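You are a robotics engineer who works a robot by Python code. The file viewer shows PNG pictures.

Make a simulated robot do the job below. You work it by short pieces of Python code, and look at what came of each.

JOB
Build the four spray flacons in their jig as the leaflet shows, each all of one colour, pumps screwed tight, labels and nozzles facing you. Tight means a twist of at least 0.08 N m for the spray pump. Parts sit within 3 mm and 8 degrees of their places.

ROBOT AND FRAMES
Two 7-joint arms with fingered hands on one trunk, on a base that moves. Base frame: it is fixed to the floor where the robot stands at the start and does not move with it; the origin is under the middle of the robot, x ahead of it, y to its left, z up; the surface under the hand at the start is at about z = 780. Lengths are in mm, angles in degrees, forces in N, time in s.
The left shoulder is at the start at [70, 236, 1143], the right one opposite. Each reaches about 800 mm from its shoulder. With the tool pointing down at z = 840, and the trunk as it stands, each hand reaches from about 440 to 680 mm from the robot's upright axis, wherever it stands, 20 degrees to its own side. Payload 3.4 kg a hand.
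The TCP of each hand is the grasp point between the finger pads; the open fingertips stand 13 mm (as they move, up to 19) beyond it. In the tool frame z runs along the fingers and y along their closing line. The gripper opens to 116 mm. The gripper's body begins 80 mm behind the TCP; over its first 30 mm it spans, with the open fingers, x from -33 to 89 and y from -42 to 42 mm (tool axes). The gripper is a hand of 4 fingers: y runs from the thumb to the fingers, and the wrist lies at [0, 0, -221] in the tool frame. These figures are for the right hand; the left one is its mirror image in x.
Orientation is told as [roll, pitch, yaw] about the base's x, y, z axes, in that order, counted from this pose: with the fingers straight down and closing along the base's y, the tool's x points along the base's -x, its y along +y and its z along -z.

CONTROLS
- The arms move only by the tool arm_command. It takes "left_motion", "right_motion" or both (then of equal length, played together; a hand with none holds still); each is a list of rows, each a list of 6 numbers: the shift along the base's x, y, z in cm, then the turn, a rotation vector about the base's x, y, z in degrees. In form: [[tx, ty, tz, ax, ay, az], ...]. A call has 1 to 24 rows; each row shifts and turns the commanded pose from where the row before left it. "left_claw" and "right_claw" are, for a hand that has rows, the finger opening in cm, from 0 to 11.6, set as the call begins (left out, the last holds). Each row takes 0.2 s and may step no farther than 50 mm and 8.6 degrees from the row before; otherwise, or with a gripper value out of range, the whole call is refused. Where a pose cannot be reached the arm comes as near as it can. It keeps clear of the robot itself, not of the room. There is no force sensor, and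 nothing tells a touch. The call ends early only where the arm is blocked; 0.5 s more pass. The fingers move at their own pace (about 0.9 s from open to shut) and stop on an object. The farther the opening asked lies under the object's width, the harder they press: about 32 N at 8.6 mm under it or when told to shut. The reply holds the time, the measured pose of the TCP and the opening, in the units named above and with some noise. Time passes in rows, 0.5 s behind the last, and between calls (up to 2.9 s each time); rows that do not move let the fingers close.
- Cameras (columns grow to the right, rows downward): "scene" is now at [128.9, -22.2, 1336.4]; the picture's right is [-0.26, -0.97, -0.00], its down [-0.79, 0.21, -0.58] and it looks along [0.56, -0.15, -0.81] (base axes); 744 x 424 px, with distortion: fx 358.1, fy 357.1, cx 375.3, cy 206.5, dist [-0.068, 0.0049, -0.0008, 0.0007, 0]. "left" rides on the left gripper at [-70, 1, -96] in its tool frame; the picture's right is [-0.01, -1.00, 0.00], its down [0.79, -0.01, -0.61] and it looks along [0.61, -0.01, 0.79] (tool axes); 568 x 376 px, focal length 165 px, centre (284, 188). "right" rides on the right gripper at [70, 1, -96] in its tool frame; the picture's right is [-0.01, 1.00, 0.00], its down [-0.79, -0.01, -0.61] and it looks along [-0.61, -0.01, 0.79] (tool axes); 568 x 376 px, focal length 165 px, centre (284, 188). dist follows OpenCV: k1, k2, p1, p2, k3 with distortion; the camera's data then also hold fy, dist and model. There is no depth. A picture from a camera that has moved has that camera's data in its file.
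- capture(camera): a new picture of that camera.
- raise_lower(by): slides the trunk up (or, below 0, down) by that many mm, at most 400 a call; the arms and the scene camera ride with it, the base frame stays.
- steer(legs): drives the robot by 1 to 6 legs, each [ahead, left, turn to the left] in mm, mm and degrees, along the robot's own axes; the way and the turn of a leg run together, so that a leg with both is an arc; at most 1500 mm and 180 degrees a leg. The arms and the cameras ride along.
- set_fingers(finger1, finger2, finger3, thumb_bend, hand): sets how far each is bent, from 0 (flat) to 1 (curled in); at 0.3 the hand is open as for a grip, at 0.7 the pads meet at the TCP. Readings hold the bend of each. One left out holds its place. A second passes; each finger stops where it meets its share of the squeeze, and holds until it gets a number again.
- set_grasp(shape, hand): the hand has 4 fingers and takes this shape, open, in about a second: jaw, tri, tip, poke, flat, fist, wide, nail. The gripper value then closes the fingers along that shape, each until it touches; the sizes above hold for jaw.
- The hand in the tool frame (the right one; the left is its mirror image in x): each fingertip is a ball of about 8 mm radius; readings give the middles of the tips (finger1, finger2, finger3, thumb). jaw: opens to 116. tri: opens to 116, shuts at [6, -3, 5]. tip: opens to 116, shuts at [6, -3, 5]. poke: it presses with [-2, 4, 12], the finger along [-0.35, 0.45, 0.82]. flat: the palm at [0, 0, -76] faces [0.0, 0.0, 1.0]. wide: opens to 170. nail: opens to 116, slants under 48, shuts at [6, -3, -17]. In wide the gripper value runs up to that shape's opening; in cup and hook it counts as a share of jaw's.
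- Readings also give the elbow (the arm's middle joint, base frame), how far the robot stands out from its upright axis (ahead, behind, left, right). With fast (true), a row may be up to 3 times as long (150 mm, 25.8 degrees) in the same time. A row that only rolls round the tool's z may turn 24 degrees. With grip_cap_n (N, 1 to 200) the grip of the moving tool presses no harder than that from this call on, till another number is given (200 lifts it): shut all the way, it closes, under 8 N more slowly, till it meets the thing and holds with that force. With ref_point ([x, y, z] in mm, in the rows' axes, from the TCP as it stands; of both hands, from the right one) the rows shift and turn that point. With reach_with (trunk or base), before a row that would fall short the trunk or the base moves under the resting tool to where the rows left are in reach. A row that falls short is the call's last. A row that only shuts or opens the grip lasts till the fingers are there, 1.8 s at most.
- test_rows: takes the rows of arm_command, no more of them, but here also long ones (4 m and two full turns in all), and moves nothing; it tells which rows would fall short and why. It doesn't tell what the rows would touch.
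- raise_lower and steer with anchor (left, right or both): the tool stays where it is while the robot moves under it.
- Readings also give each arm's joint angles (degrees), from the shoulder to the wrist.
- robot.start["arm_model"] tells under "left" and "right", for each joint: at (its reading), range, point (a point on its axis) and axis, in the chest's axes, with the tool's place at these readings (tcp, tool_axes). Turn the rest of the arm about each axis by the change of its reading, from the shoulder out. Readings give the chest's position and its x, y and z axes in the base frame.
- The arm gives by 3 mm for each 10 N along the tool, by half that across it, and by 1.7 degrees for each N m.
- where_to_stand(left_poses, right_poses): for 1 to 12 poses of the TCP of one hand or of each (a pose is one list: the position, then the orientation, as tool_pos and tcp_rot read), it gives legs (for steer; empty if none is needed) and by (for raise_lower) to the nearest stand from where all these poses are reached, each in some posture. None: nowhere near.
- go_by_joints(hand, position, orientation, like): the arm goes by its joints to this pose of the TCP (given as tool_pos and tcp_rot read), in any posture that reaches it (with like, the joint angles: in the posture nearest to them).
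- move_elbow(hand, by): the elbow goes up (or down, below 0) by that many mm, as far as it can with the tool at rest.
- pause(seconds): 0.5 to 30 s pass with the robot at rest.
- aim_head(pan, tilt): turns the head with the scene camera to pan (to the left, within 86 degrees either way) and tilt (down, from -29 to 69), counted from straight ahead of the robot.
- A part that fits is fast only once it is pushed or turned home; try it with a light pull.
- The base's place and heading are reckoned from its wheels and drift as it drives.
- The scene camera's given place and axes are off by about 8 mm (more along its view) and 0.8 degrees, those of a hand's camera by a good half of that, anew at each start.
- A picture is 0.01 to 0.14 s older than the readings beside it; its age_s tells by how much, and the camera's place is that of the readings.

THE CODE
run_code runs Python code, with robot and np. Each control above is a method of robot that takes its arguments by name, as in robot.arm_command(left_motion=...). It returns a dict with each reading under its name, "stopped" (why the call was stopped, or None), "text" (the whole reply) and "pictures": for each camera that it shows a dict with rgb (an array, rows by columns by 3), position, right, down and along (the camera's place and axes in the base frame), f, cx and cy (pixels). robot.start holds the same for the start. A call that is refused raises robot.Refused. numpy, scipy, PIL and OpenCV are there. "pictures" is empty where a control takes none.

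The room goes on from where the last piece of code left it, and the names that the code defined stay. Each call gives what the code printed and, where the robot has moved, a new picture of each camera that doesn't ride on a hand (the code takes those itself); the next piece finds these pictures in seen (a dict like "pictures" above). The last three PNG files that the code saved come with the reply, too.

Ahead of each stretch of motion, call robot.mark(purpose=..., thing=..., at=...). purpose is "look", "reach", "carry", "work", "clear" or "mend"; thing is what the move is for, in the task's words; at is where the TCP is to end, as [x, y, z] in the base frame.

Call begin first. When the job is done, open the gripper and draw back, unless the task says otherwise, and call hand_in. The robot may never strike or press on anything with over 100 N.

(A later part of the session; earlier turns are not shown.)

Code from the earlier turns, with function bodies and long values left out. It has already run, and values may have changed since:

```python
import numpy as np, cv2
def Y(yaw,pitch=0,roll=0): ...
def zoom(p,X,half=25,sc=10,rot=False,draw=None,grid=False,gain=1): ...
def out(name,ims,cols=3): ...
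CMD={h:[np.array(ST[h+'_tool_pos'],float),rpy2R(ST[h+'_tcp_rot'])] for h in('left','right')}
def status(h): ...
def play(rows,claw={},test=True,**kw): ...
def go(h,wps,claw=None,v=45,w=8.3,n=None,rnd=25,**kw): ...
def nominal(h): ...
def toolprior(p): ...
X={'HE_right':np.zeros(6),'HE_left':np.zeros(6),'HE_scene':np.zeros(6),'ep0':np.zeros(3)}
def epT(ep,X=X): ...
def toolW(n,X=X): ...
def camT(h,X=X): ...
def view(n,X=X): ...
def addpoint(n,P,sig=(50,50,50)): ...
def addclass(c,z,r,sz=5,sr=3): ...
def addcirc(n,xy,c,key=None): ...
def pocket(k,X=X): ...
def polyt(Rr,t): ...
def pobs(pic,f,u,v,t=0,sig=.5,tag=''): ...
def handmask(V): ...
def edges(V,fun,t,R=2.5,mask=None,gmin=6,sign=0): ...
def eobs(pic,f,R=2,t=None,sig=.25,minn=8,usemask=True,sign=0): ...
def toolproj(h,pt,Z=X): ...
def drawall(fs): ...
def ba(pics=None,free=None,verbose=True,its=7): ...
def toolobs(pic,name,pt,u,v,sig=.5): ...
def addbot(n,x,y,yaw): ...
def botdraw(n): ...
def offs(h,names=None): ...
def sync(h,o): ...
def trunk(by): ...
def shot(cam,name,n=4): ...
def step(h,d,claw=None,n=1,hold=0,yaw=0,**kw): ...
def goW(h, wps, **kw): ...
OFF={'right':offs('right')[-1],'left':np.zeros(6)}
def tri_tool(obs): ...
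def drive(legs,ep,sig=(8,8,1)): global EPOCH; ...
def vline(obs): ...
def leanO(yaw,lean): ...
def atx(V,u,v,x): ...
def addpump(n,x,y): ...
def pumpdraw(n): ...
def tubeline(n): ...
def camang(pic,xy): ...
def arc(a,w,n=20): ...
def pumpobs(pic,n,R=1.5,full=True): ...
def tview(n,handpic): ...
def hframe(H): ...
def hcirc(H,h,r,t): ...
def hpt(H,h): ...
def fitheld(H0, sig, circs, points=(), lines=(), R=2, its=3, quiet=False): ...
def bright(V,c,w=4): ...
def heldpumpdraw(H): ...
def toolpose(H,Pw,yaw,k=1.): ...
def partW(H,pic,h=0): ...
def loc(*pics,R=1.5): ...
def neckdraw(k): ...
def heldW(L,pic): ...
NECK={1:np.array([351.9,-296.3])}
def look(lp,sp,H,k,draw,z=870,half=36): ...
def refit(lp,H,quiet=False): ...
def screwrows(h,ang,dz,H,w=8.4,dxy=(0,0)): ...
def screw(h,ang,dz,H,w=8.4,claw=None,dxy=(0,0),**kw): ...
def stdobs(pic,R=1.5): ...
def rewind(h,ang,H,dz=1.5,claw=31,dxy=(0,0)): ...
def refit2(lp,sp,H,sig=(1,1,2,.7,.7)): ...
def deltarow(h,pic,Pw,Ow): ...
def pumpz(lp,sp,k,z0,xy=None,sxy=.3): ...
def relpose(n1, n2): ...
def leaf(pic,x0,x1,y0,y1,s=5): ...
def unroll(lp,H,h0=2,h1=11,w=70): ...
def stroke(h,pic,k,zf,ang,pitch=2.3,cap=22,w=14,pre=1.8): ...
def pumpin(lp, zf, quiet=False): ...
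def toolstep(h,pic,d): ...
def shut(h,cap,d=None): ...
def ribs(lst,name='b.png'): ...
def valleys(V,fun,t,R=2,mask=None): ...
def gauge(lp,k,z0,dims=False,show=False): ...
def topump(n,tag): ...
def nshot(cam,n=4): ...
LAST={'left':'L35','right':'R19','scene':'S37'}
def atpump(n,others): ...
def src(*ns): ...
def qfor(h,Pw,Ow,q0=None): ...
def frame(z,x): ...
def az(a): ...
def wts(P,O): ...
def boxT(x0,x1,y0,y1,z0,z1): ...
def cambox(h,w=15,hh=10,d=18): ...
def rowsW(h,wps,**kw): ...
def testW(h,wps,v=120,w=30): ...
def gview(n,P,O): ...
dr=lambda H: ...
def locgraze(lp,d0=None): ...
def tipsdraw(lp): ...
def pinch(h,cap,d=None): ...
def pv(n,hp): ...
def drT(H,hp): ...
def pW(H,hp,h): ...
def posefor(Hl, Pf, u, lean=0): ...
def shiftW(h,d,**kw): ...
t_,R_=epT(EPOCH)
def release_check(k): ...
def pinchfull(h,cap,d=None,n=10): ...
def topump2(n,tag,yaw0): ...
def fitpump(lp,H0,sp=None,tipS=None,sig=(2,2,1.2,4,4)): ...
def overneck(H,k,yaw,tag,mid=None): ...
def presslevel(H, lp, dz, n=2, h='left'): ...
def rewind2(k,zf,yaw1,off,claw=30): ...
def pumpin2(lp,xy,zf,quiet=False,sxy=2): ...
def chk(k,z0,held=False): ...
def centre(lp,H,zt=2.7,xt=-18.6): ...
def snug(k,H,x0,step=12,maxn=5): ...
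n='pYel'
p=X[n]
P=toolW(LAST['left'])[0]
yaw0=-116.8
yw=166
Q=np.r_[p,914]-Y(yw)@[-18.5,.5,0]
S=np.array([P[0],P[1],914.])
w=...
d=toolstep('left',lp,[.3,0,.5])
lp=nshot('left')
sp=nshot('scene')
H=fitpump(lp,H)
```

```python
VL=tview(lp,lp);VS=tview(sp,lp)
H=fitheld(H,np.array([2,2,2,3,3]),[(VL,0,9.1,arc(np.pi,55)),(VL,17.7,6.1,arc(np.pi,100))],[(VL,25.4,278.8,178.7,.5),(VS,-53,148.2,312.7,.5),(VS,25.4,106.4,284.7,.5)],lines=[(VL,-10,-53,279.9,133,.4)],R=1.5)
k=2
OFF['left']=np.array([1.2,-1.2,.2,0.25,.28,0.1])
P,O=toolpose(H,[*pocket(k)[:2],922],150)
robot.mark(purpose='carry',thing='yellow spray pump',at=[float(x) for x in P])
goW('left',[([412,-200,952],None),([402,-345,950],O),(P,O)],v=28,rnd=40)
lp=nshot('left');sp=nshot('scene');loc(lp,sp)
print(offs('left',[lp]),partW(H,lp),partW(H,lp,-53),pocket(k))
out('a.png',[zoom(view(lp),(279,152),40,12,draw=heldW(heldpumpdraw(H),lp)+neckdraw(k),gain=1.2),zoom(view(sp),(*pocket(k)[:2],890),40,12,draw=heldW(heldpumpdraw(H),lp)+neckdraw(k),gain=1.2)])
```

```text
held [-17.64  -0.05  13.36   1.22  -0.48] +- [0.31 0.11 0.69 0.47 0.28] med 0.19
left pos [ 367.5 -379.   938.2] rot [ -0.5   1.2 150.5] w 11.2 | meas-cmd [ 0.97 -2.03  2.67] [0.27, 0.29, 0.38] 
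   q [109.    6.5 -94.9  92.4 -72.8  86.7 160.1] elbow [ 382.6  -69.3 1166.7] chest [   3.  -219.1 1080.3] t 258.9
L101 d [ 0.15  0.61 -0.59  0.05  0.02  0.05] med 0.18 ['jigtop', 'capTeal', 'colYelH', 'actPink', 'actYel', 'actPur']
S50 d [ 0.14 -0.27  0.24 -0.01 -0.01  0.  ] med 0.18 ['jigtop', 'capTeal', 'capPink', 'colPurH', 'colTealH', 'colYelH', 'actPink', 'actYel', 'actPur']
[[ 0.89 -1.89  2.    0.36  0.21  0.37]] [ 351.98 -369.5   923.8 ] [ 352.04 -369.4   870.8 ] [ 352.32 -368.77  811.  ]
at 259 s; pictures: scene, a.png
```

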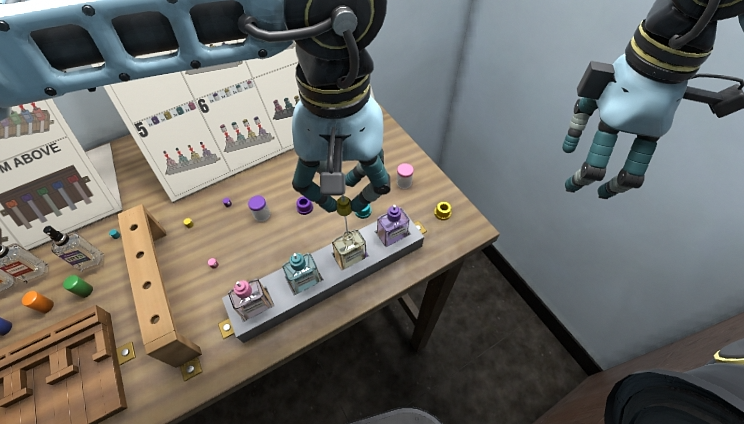

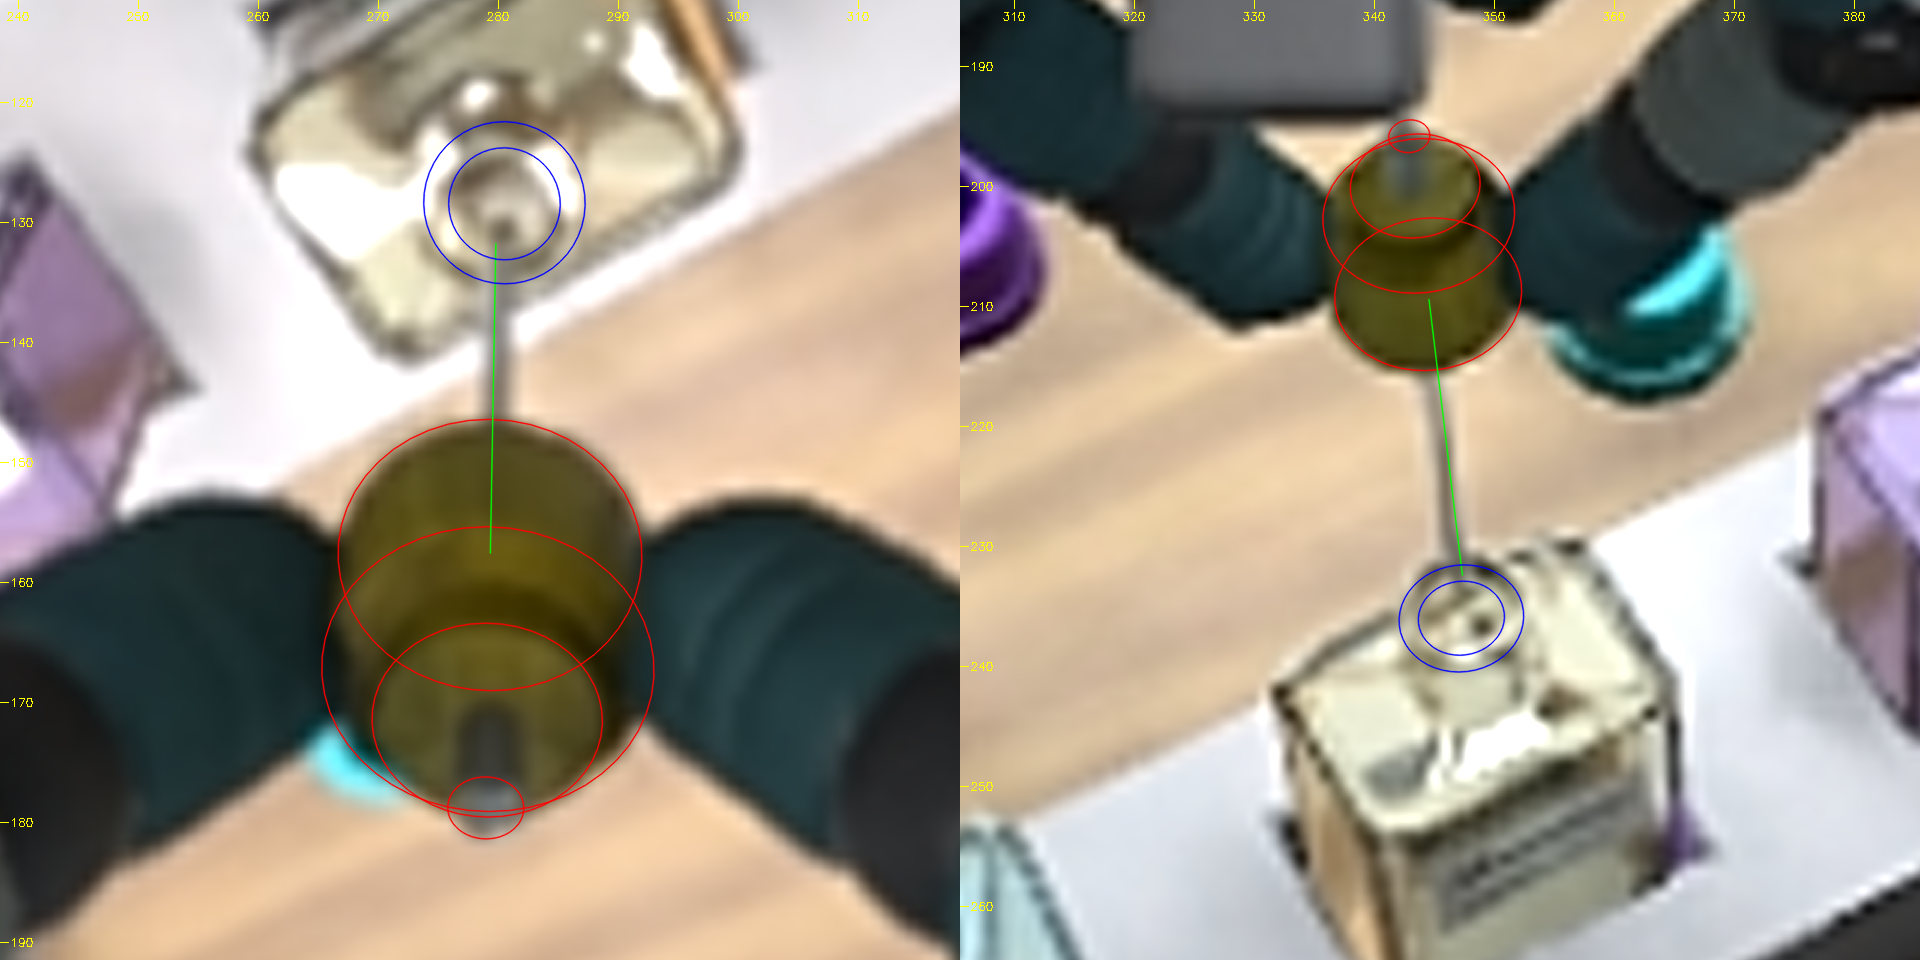

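```python
NECK[2]=np.array([352.3,-368.6])
f=partW(H,lp,-10);dd=np.r_[NECK[2]-f[:2],877-partW(H,lp,0)[2]];C0=CMD['left'][0].copy()
go('left',[(C0+R_.T@[dd[0]*.5,dd[1]*.5,dd[2]],None)],v=14)
lp=nshot('left');sp=nshot('scene');loc(lp,sp)
print(offs('left',[lp]),partW(H,lp),partW(H,lp,-11))
out('a.png',[zoom(view(lp),(279,152),40,12,draw=heldW(heldpumpdraw(H),lp)+neckdraw(k),gain=1.2),zoom(view(sp),(*pocket(k)[:2],870),30,16,draw=heldW(heldpumpdraw(H),lp)+neckdraw(k),gain=1.2)])
```

```text
left pos [ 367.1 -377.3  889.2] rot [ -0.4   1.2 150.4] w 11.2 | meas-cmd [ 0.42 -0.77  0.47] [0.18, 0.34, 0.28] 
   q [105.    6.5 -99.1  94.6 -77.1  81.7 161.4] elbow [ 391.4  -72.7 1145.7] chest [   3.1 -219.  1080.3] t 260.2
L102 d [-0.11  0.16  0.27  0.02 -0.03  0.03] med 0.13 ['jigtop', 'actPink', 'actPur']
S51 d [ 0.21 -0.29  0.24 -0.   -0.01 -0.01] med 0.11 ['jigtop', 'capTeal', 'capPink', 'colPurH', 'colTealH', 'colYelH', 'actPink', 'actYel', 'actPur']
[[ 0.69 -0.6   0.88  0.19  0.23  0.34]] [ 351.94 -367.8   875.85] [ 351.95 -367.81  864.85]
at 260 s; pictures: scene, a.png
```

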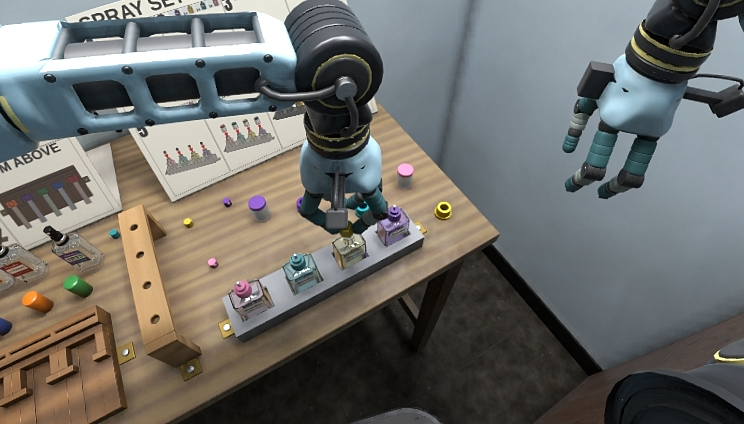

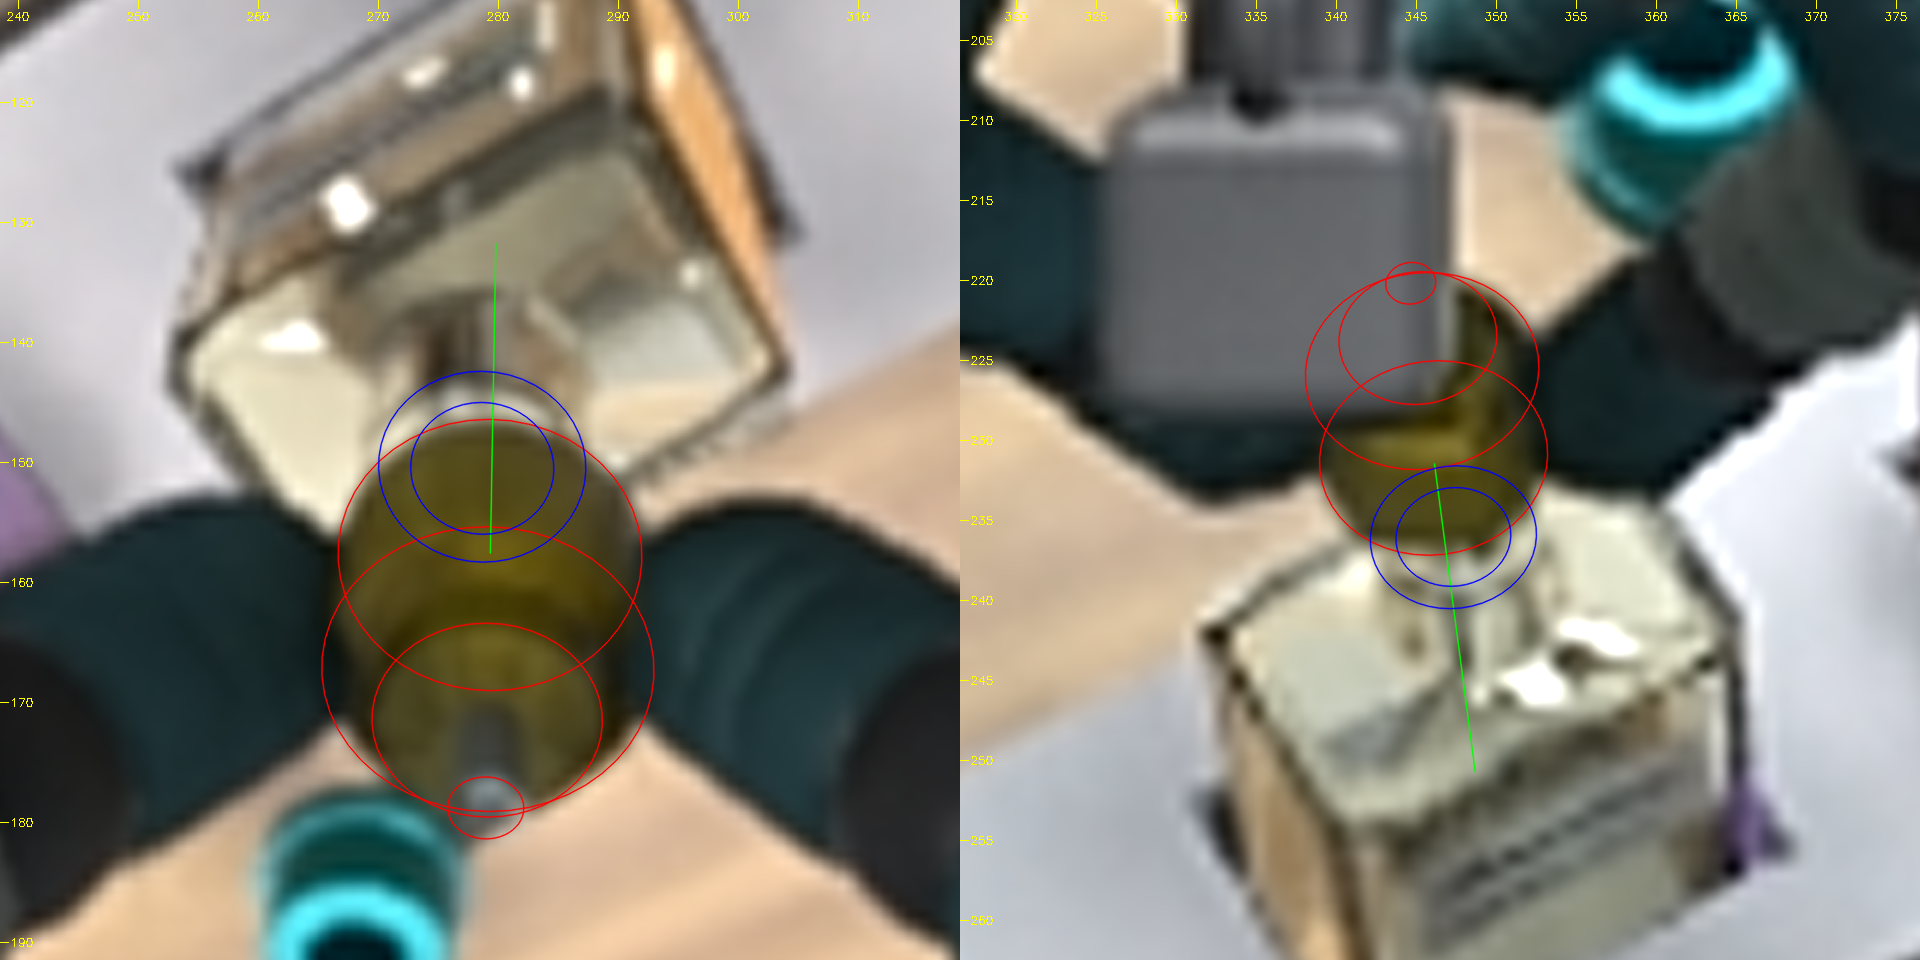

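```python
C0=CMD['left'][0].copy();dd=np.r_[NECK[2]-partW(H,lp,-11)[:2],0]*.5
go('left',[(C0+dd+[0,0,-1.5],None),(C0+dd+[0,0,-15.4],None)],v=4.5,rnd=1)
lp=nshot('left');sp=nshot('scene');loc(lp,sp)
x,im=gauge(lp,2,861,show=True);print(x);H=pumpin2(lp,partW(H,lp)[:2],861.7)
print(offs('left',[lp]),partW(H,lp),partW(H,lp,-11))
out('a.png',[im,zoom(view(lp),(279,152),36,8,draw=heldW(heldpumpdraw(H),lp)+neckdraw(k),gain=1.2),zoom(view(sp),(*pocket(k)[:2],870),24,12,draw=heldW(heldpumpdraw(H),lp)+neckdraw(k),gain=1.2)])
```

```text
left pos [ 366.7 -376.8  875.1] rot [ -0.4   1.2 150.5] w 10.7 | meas-cmd [-0.15  0.12  1.77] [0.18, 0.34, 0.38] 
   q [ 103.7    6.4 -100.4   94.9  -78.5   80.2  161.8] elbow [ 390.2  -75.1 1141.8] chest [   3.1 -219.  1080.3] t 261.5
L103 d [ 0.51  0.14 -0.38 -0.   -0.01  0.02] med 0.11 ['jigtop', 'actPink']
S52 d [ 0.06 -0.3   0.26  0.   -0.01 -0.01] med 0.13 ['jigtop', 'capTeal', 'capPink', 'colPurH', 'colTealH', 'colYelH', 'actPink', 'actYel', 'actPur']
[ 351.49 -367.53    0.62  861.83   25.6    37.2 ]
L103 pump at pinch height [-17.69  -0.07   3.3 ] tilt [ 1.72 -0.18] rib -5.1 (0.8) tips [[-18.5, 12.8, 4.1], [-18.1, -14.2, 3.8]] yaw 150.2 z 874.4
[[ 0.22 -0.14  1.03  0.21  0.3   0.35]] [ 351.33 -367.58  861.69] [ 351.27 -367.49  850.69]
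at 262 s; pictures: scene, a.png
```

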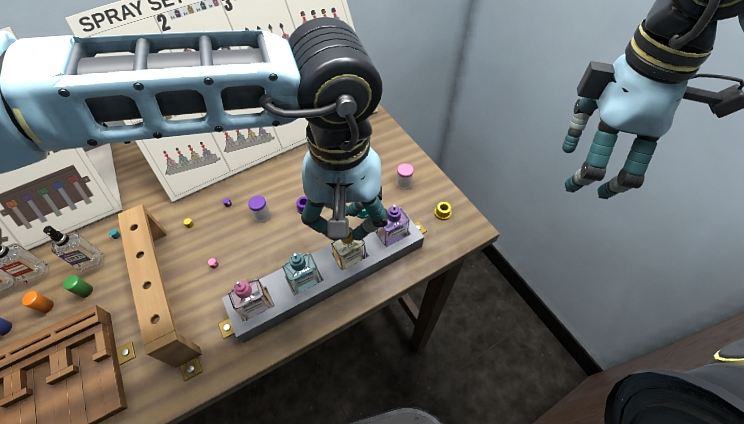

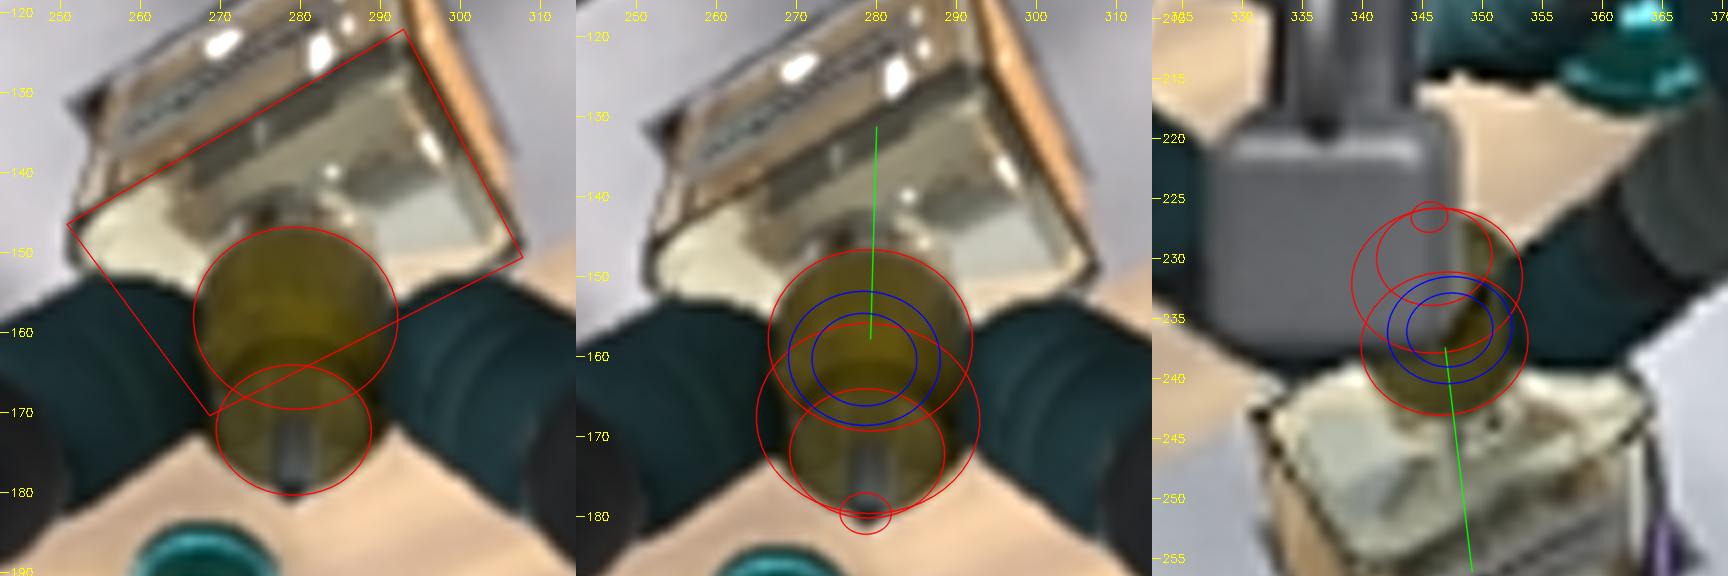

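```python
robot.mark(purpose='work',thing='yellow spray pump',at=[371,-367,870])
rows=presslevel(H,lp,-2.3)
for r_ in rows: r_[0]+=.035;r_[1]-=.04
Hs=H.copy();Hs[:2]=hpt(H,5)[:2]
play({'left':rows},{},grip_cap_n=16)
play({'left':screwrows('left',-325,-1.7,Hs,14)},{},fast=True);status('left')
lp,x,H2=chk(2,859.6,True)
```

```text
level by [-0.47 -0.31  0.  ]
left pos [ 369.8 -368.1  869.5] rot [  -0.3    1.5 -174.2] w 11.3 | meas-cmd [ 0.03 -0.66  0.01] [0.09, 0.6, 0.68] 
   q [  93.2    8.5  -91.2   95.7  -88.2   89.6 -162.1] elbow [ 398.   -67.7 1094.8] chest [   3.  -218.6 1080.8] t 267.6
L104 d [-0.31  0.61  0.41  0.01  0.02  0.36] med 0.29 ['jigtop', 'capPink', 'colYelH']
gauge [ 351.97 -369.41   -1.82  858.37   25.6    37.2 ] offs [[ 0.13 -1.18  0.23  0.06  0.68  1.01]]
L104 pump at pinch height [-18.22  -0.52   0.69] tilt [ 1.35 -0.2 ] rib 9.7 (4.0) tips [[-18.8, 11.5, 3.4], [-18.1, -14.2, 3.8]] yaw -174.1 z 869.7
at 268 s; pictures: scene, a.png
```

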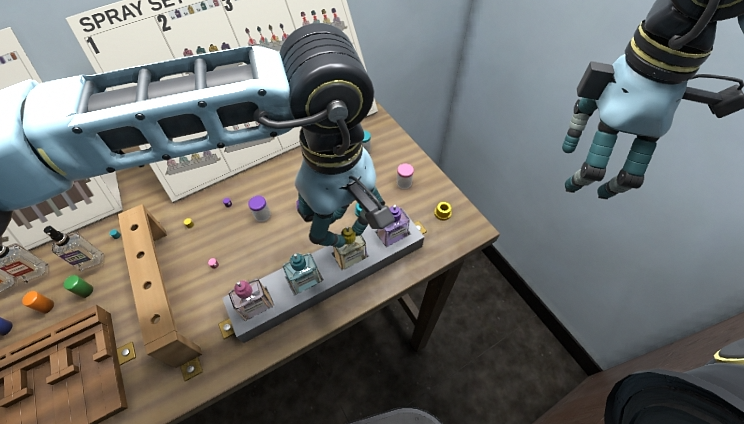

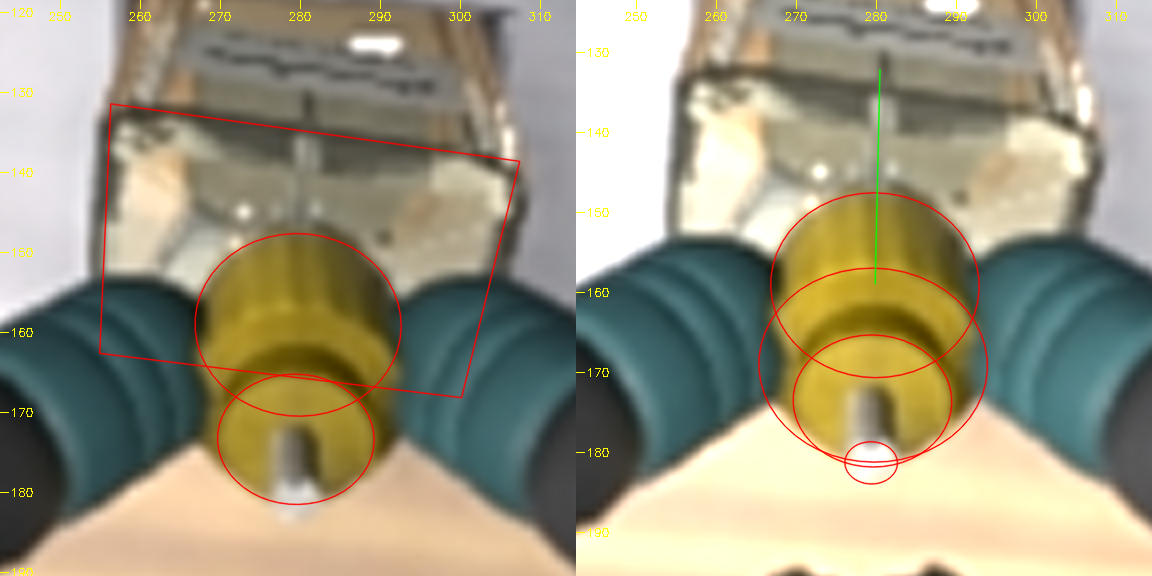

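```python
rewind2(2,859.2,150,[.8,-.9,.4,.25,.27,.3])
lp,x,H=chk(2,859.2)
d=centre(lp,H);print(d)
pinchfull('left',16,d,n=9)
lp,x,H=chk(2,859.2,True)
```

```text
left pos [ 367.9 -377.1  869.8] rot [ -0.2   0.  150.5] w 29.4 | meas-cmd [-0.37  0.13 -0.4 ] [0.42, 0.17, 0.58] 
   q [101.    6.4 -98.9  93.4 -79.6  81.9 160.8] elbow [ 392.7  -72.2 1131.1] chest [   3.4 -218.4 1080.4] t 271.7
L105 d [ 0.56 -0.14 -0.33  0.   -0.02 -0.17] med 0.14 ['jigtop', 'colTealH', 'actPink']
gauge [ 352.41 -369.44   -2.65  859.43   25.6    37.2 ] offs [[-0.1  -0.73 -0.38  0.41  0.15  0.36]]
L105 pump at pinch height [-17.3    0.85   1.38] tilt [ 0.7  -0.09] rib -7.0 (2.1) tips [[-18.2, 23.2, 4.6], [-18.8, -23.5, 4.7]] yaw 150.1 z 869.8
[ 0.8  -0.7   1.06]
left pos [ 369.  -378.3  871.4] rot [ -0.2   0.  150.1] w 9.9 | meas-cmd [-0.07 -0.37  0.14] [0.42, 0.17, 0.18] 
   q [101.1   6.2 -98.7  93.  -79.5  82.1 160.4] elbow [ 391.2  -76.1 1132.4] chest [   3.5 -218.5 1080.4] t 273.8
   tips [[-18.7, 14.7, 2.9], [19.5, 3.3, 3.3], [18.9, -7.6, 4.4], [-18.8, -14.4, 4.2]]
L106 d [-0.18  0.15 -0.5  -0.04  0.04  0.08] med 0.16 ['jigtop', 'actPink']
gauge [ 352.22 -369.42   -3.29  859.86   25.6    37.2 ] offs [[-0.03 -0.65 -0.29  0.36  0.16  0.27]]
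L106 pump at pinch height [-18.21   0.86   2.79] tilt [0.89 0.25] rib -7.4 (1.9) tips [[-18.7, 14.7, 2.9], [-18.8, -14.4, 4.2]] yaw 150.0 z 871.0
at 274 s; pictures: scene, a.png
```

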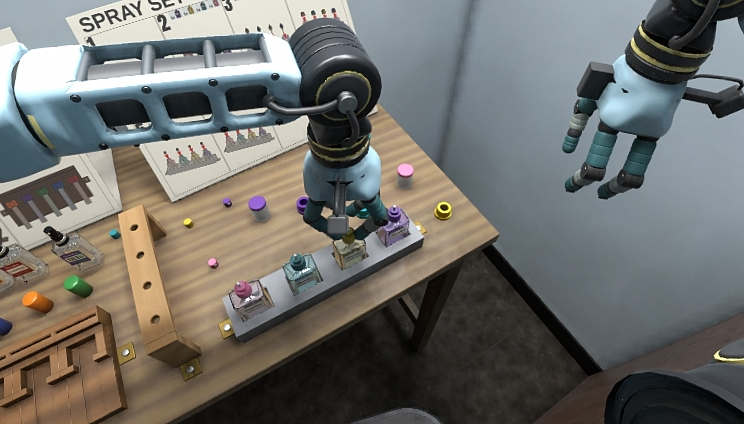

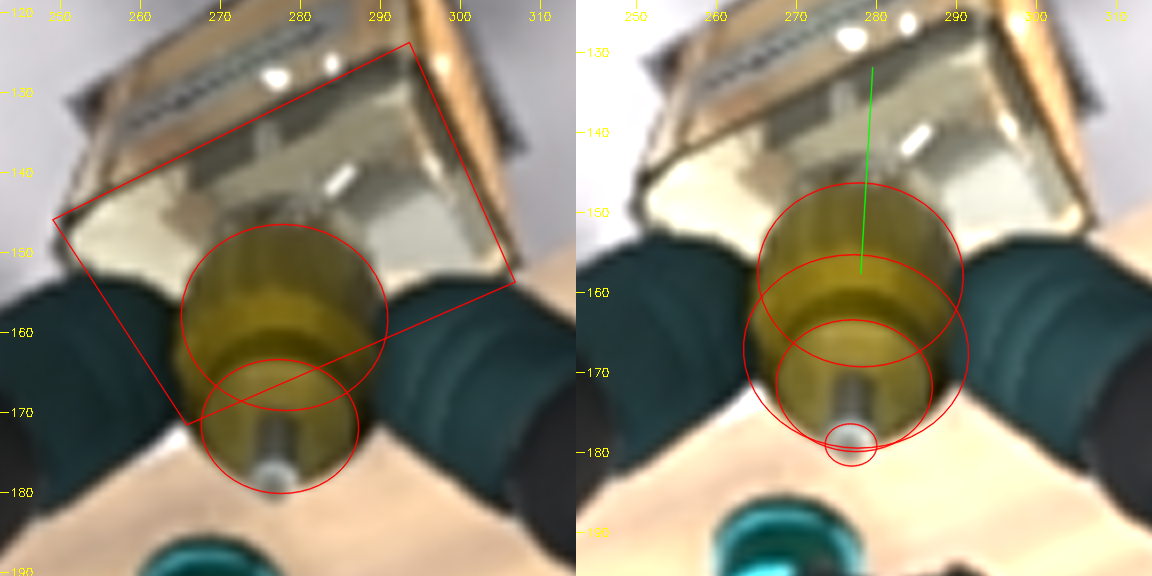

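```python
Hs=H.copy();Hs[:2]=hpt(H,7)[:2]
screw('left',-325,-2.7,Hs,w=14.5)
lp,x,H2=chk(2,856.6,True)
assert 855.5<x[3]<857.3
NECK[2]=np.array([352.3,-369.2])
rewind2(2,856.7,150,[0,-.7,-.3,.4,.16,.3])
lp,x,H=chk(2,856.9)
d=centre(lp,H,xt=-18.9);print(d)
pinchfull('left',30,d,n=10)
lp,x,H=chk(2,856.8,True)
```

```text
left pos [ 371.5 -367.2  868. ] rot [  -0.3    0.1 -174.5] w 10.0 | meas-cmd [ 0.56 -0.05 -0.56] [0.36, 0.29, 0.58] 
   q [  92.     9.   -90.4   95.3  -88.2   90.  -163.4] elbow [ 401.5  -62.8 1088.9] chest [   3.6 -218.5 1080.4] t 278.9
   tips [[-18.7, 14.7, 2.9], [19.5, 3.3, 3.3], [18.9, -7.6, 4.4], [-19.1, -13.0, 3.6]]
L107 d [ 0.64 -0.01 -0.11 -0.03 -0.02  0.1 ] med 0.15 ['jigtop', 'capPink', 'colYelH']
gauge [ 352.47 -370.02   -2.26  856.45   25.6    37.2 ] offs [[ 0.05 -0.54 -0.17  0.35  0.28  0.61]]
L107 pump at pinch height [-18.49   1.15   2.72] tilt [0.63 0.86] rib -7.1 (4.0) tips [[-18.7, 14.7, 2.9], [-19.1, -13.0, 3.6]] yaw -174.7 z 868.4
left pos [ 370.2 -379.5  867.9] rot [ -0.1   0.2 150.7] w 28.9 | meas-cmd [ 1.13 -1.47 -0.5 ] [0.39, -0.06, 0.78] 
   q [100.    6.2 -97.8  92.7 -80.6  82.8 160.9] elbow [ 397.3  -73.  1123.8] chest [   3.5 -219.  1079.5] t 283.1
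L108 d [-0.11 -0.12  0.4  -0.03  0.    0.04] med 0.11 ['jigtop', 'colTealH', 'actPink']
gauge [ 352.41 -368.54   -2.77  856.64   25.6    37.2 ] offs [[ 0.89 -1.79 -0.07  0.4   0.    0.75]]
L108 pump at pinch height [-20.16  -0.76   2.7 ] tilt [ 0.58 -0.04] rib -5.5 (1.4) tips [[-19.2, 23.5, 4.7], [-18.3, -22.7, 5.1]] yaw 150.5 z 868.3
[-0.34  1.44  0.  ]
left pos [ 368.8 -377.8  868.8] rot [ -0.2   0.1 150.5] w 10.4 | meas-cmd [ 0.07 -1.21  0.4 ] [0.52, -0.03, 0.58] 
   q [ 99.9   6.6 -97.9  93.4 -80.8  82.7 160.9] elbow [ 391.3  -72.4 1122. ] chest [   3.5 -219.  1079.5] t 285.2
   tips [[-19.6, 16.5, 4.6], [19.7, 4.5, 4.0], [19.4, -5.2, 3.3], [-19.4, -12.3, 2.8]]
L109 d [ 0.45 -0.15 -0.38 -0.05  0.02  0.01] med 0.12 ['jigtop', 'actPink']
gauge [ 354.   -370.66    0.26  854.49   25.6    37.2 ] offs [[ 0.2  -1.4  -0.6   0.45  0.03  0.52]]
L109 pump at pinch height [-17.24   2.14   1.98] tilt [0.   2.42] rib -8.6 (1.4) tips [[-19.6, 16.5, 4.6], [-19.4, -12.3, 2.8]] yaw 150.2 z 867.8
at 285 s; pictures: scene, a.png
```

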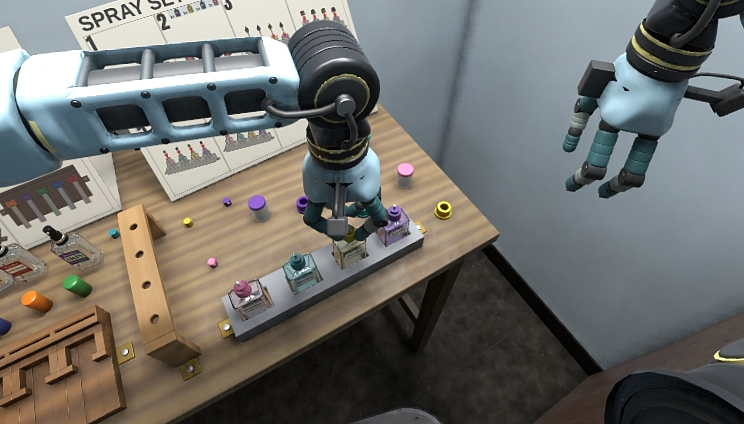

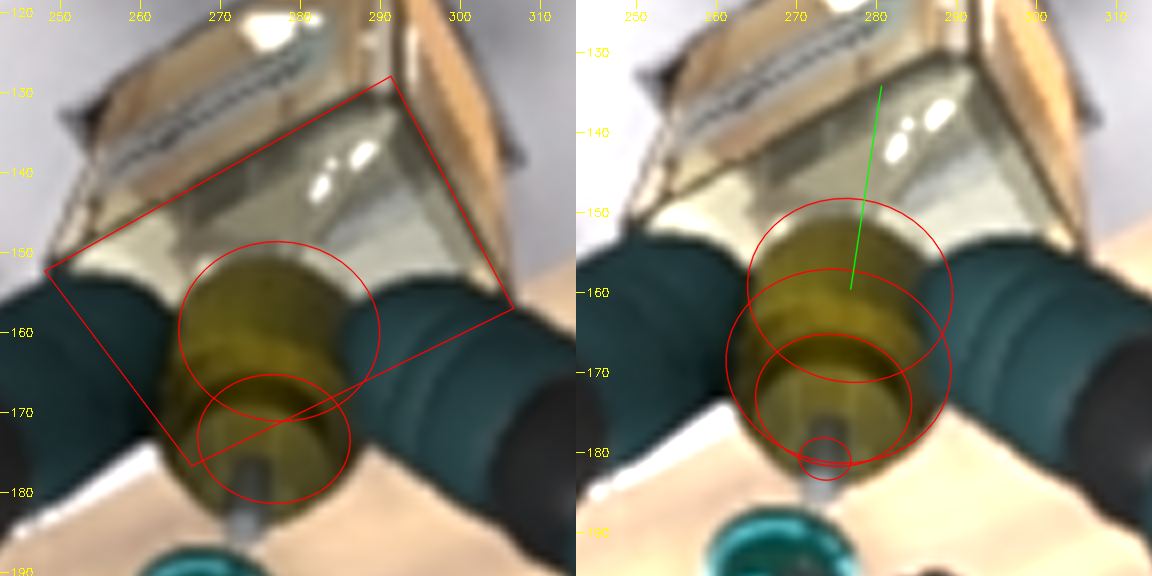

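```python
robot.mark(purpose='mend',thing='yellow spray pump, gripped off centre',at=[369.5,-378.5,868])
play({'left':[[0.]*6,[float(v) for v in np.r_[toolstep('left',lp,[.7,0,0])/10,0,0,0]]]},{'left':28});status('left')
lp,x,H=chk(2,856.7)
```

```text
left pos [ 368.9 -377.7  869. ] rot [ -0.2   0.1 150.5] w 27.8 | meas-cmd [-0.44 -0.77  0.6 ] [0.52, -0.03, 0.58] 
   q [100.    6.6 -97.9  93.4 -80.7  82.8 160.9] elbow [ 392.3  -73.4 1125.9] chest [   3.5 -218.9 1079.5] t 286.5
L110 d [ 0.44 -0.05 -0.47 -0.05  0.01  0.02] med 0.11 ['jigtop', 'colTealH', 'actPink']
gauge [ 352.91 -369.02   -0.01  856.78   25.6    37.2 ] offs [[-0.37 -0.88 -0.44  0.47  0.02  0.54]]
L110 pump at pinch height [-17.65   0.76   2.19] tilt [0.46 0.78] rib -8.6 (1.7) tips [[-19.4, 22.1, 4.3], [-19.1, -23.2, 4.7]] yaw 150.2 z 868.0
at 287 s; pictures: scene, a.png
```

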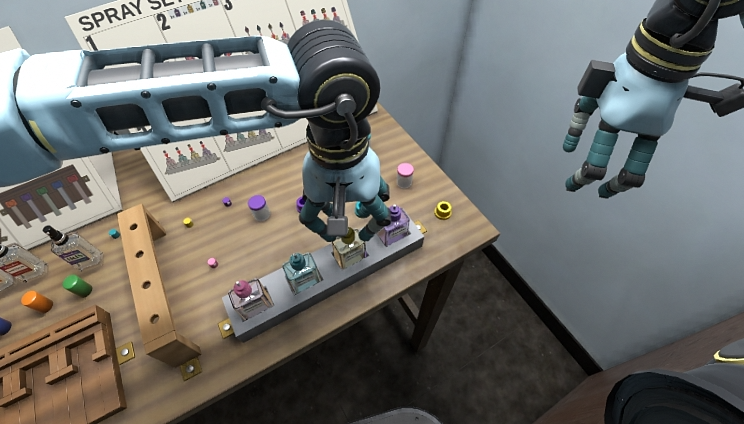

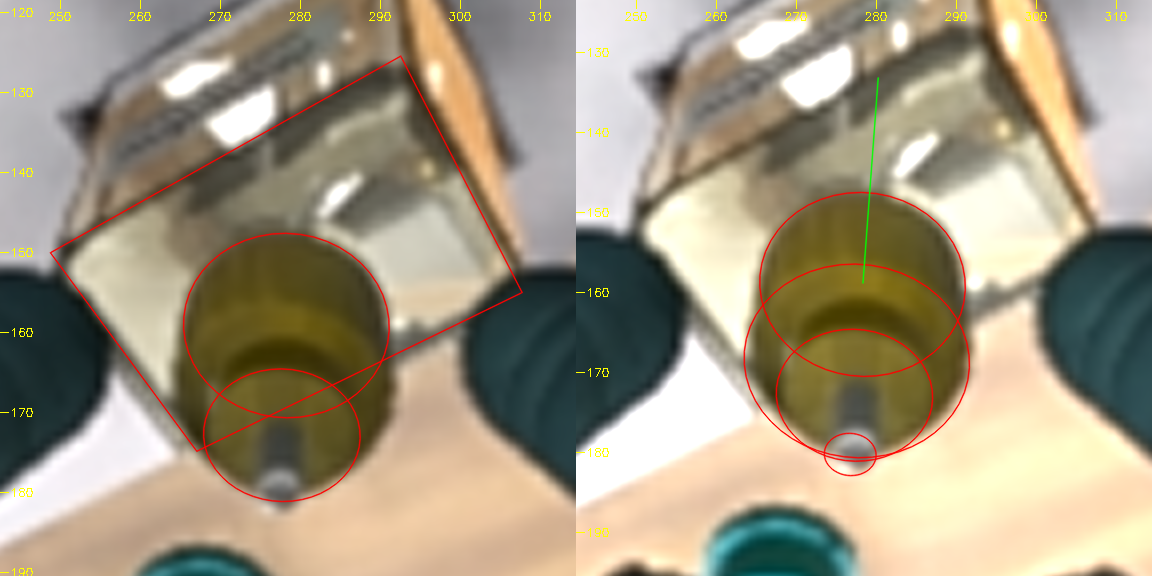

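```python
play({'left':[[float(v) for v in np.r_[toolstep('left',lp,[1.2,0,-.3])/10,0,0,0]]]},{})
lp,x,H=chk(2,856.7)
if -19.9<hpt(H,9)[0]<-18.7:
    pinchfull('left',29,None,n=9)
    lp,x,H=chk(2,856.7,True)
```

```text
L111 d [ 0.61  0.11 -0.34 -0.03 -0.01 -0.  ] med 0.14 ['jigtop', 'colTealH', 'actPink']
gauge [ 352.95 -369.09    0.42  856.91   25.6    37.2 ] offs [[-0.21 -1.58 -0.19  0.49  0.02  0.55]]
L111 pump at pinch height [-19.38   0.35   2.6 ] tilt [ 0.78 -0.03] rib -8.1 (1.5) tips [[-19.4, 22.1, 4.3], [-19.1, -23.2, 4.7]] yaw 150.3 z 868.5
left pos [ 370.4 -378.4  867.9] rot [ -0.2   0.1 150.5] w 10.3 | meas-cmd [ 0.02 -0.88 -0.8 ] [0.52, -0.03, 0.58] 
   q [100.    6.4 -97.8  92.9 -80.7  82.8 160.7] elbow [ 393.4  -75.2 1125.7] chest [   3.6 -219.  1079.5] t 289.7
   tips [[-18.8, 15.3, 4.3], [18.6, 4.5, 3.6], [19.2, -6.6, 3.3], [-19.4, -13.8, 3.4]]
L112 d [ 0.55 -0.03 -0.27 -0.02  0.01 -0.  ] med 0.16 ['jigtop', 'actPink']
gauge [ 350.83 -368.88    0.5   856.33   25.6    37.2 ] offs [[-0.18 -1.65 -0.34  0.48  0.02  0.56]]
L112 pump at pinch height [-20.66   0.92   2.58] tilt [3.69 0.42] rib -9.2 (2.3) tips [[-18.8, 15.3, 4.3], [-19.4, -13.8, 3.4]] yaw 150.3 z 868.4
at 290 s; pictures: scene, a.png
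```

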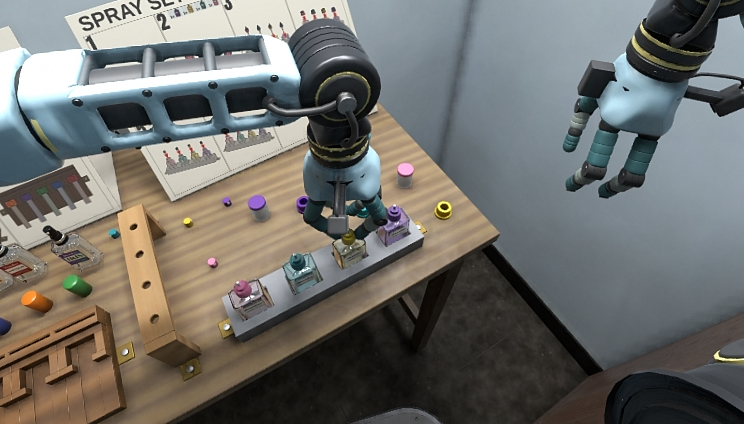

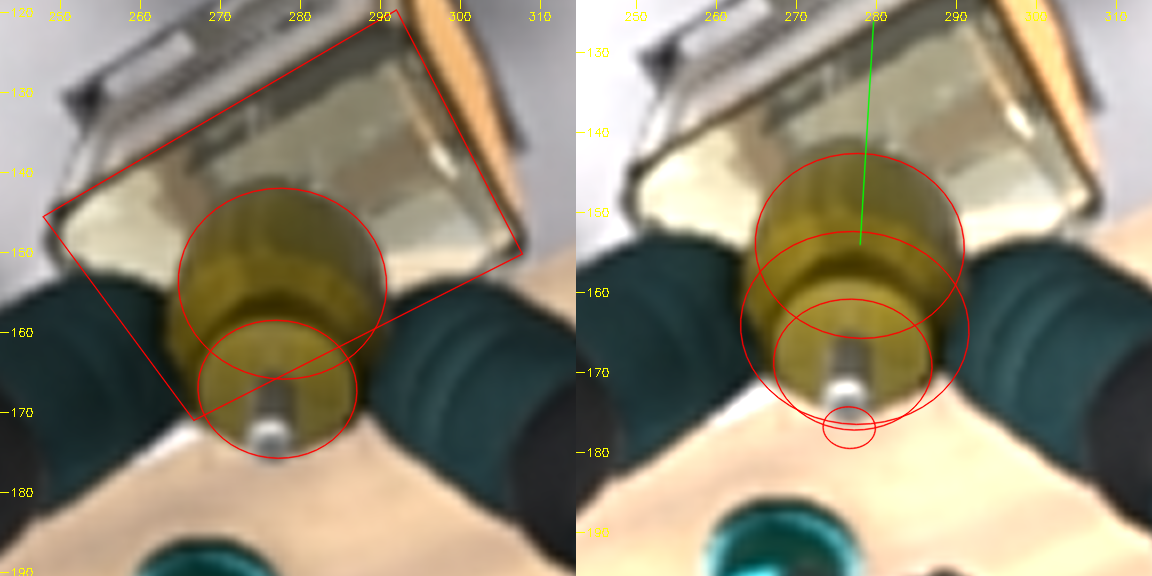

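```python
Hs=np.array([-19.2,.4,11.5,0,0])
rows=[[0.]*6]+screwrows('left',-12,0,Hs,6,dxy=toolstep('left',lp,[-.5,0,0])[:2])
play({'left':rows},{'left':28});status('left')
lp,x,H=chk(2,856.7)
```

```text
left pos [ 367.3 -381.9  869.2] rot [  0.2   0.  138.4] w 29.0 | meas-cmd [-0.37 -1.33  0.5 ] [0.28, 0.21, 0.48] 
   q [ 99.4   6.1 -97.   92.7 -80.9  83.2 148.9] elbow [ 392.7  -76.4 1122.2] chest [   3.5 -219.  1079.5] t 291.5
L113 d [ 0.72  0.54  0.04 -0.02  0.    0.08] med 0.18 ['jigtop', 'colTealH', 'actPink', 'actPur']
gauge [ 351.81 -368.76    0.92  857.41   25.6    37.2 ] offs [[-0.16 -1.65  0.91  0.24  0.26  0.58]]
L113 pump at pinch height [-19.97   0.55   3.26] tilt [0.69 0.14] rib -0.6 (0.6) tips [[-18.6, 21.3, 4.9], [-17.6, -21.9, 3.8]] yaw 138.3 z 869.6
at 292 s; pictures: scene, a.png
```

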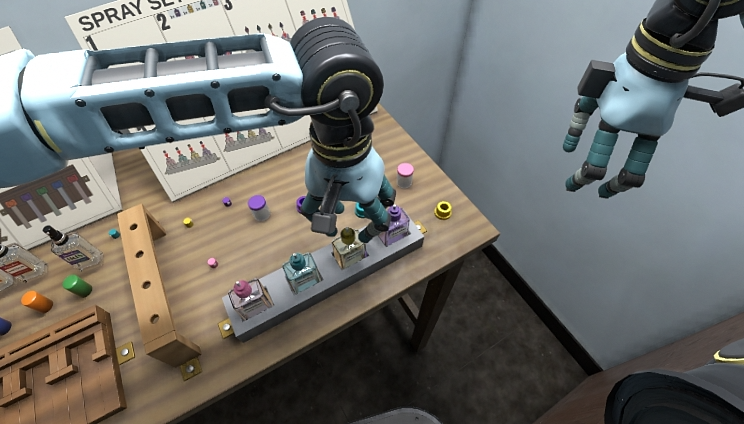

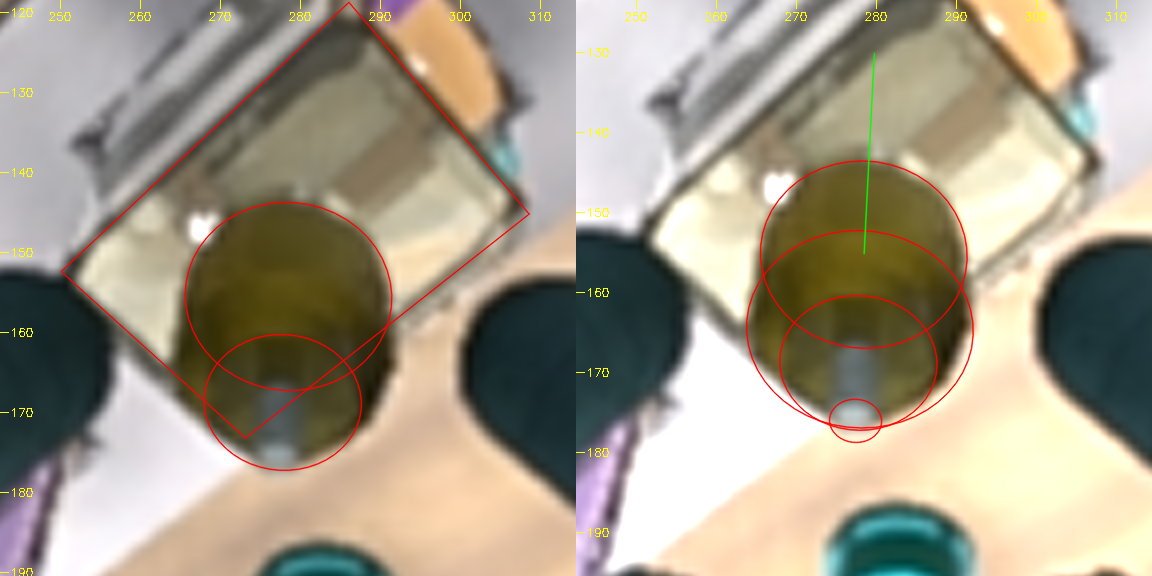

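```python
robot.mark(purpose='work',thing='yellow spray pump',at=[367,-381,868])
pinchfull('left',16,toolstep('left',lp,[-.7,0,.8]),n=9)
lp,x,H=chk(2,856.8,True)
```

```text
left pos [ 366.9 -381.7  867.9] rot [  0.2   0.  138.5] w 9.0 | meas-cmd [-0.24 -1.6  -0.  ] [0.28, 0.21, 0.58] 
   q [ 99.3   6.1 -97.1  92.8 -81.   83.1 149.2] elbow [ 392.7  -76.4 1122.2] chest [   3.6 -219.  1079.4] t 293.9
   tips [[-19.3, 14.0, 3.8], [19.3, 5.2, 4.9], [18.9, -5.3, 3.6], [-18.8, -15.4, 3.7]]
L114 d [ 0.36  0.17  0.14 -0.01  0.    0.03] med 0.10 ['jigtop', 'actPink']
gauge [ 351.95 -368.07    2.72  857.37   25.6    37.2 ] offs [[-0.27 -1.72  0.3   0.16  0.24  0.65]]
L114 pump at pinch height [-19.53  -0.21   2.39] tilt [1.5  0.34] rib -1.9 (0.8) tips [[-19.3, 14.0, 3.8], [-18.8, -15.4, 3.7]] yaw 138.4 z 868.2
at 294 s; pictures: scene, a.png
```

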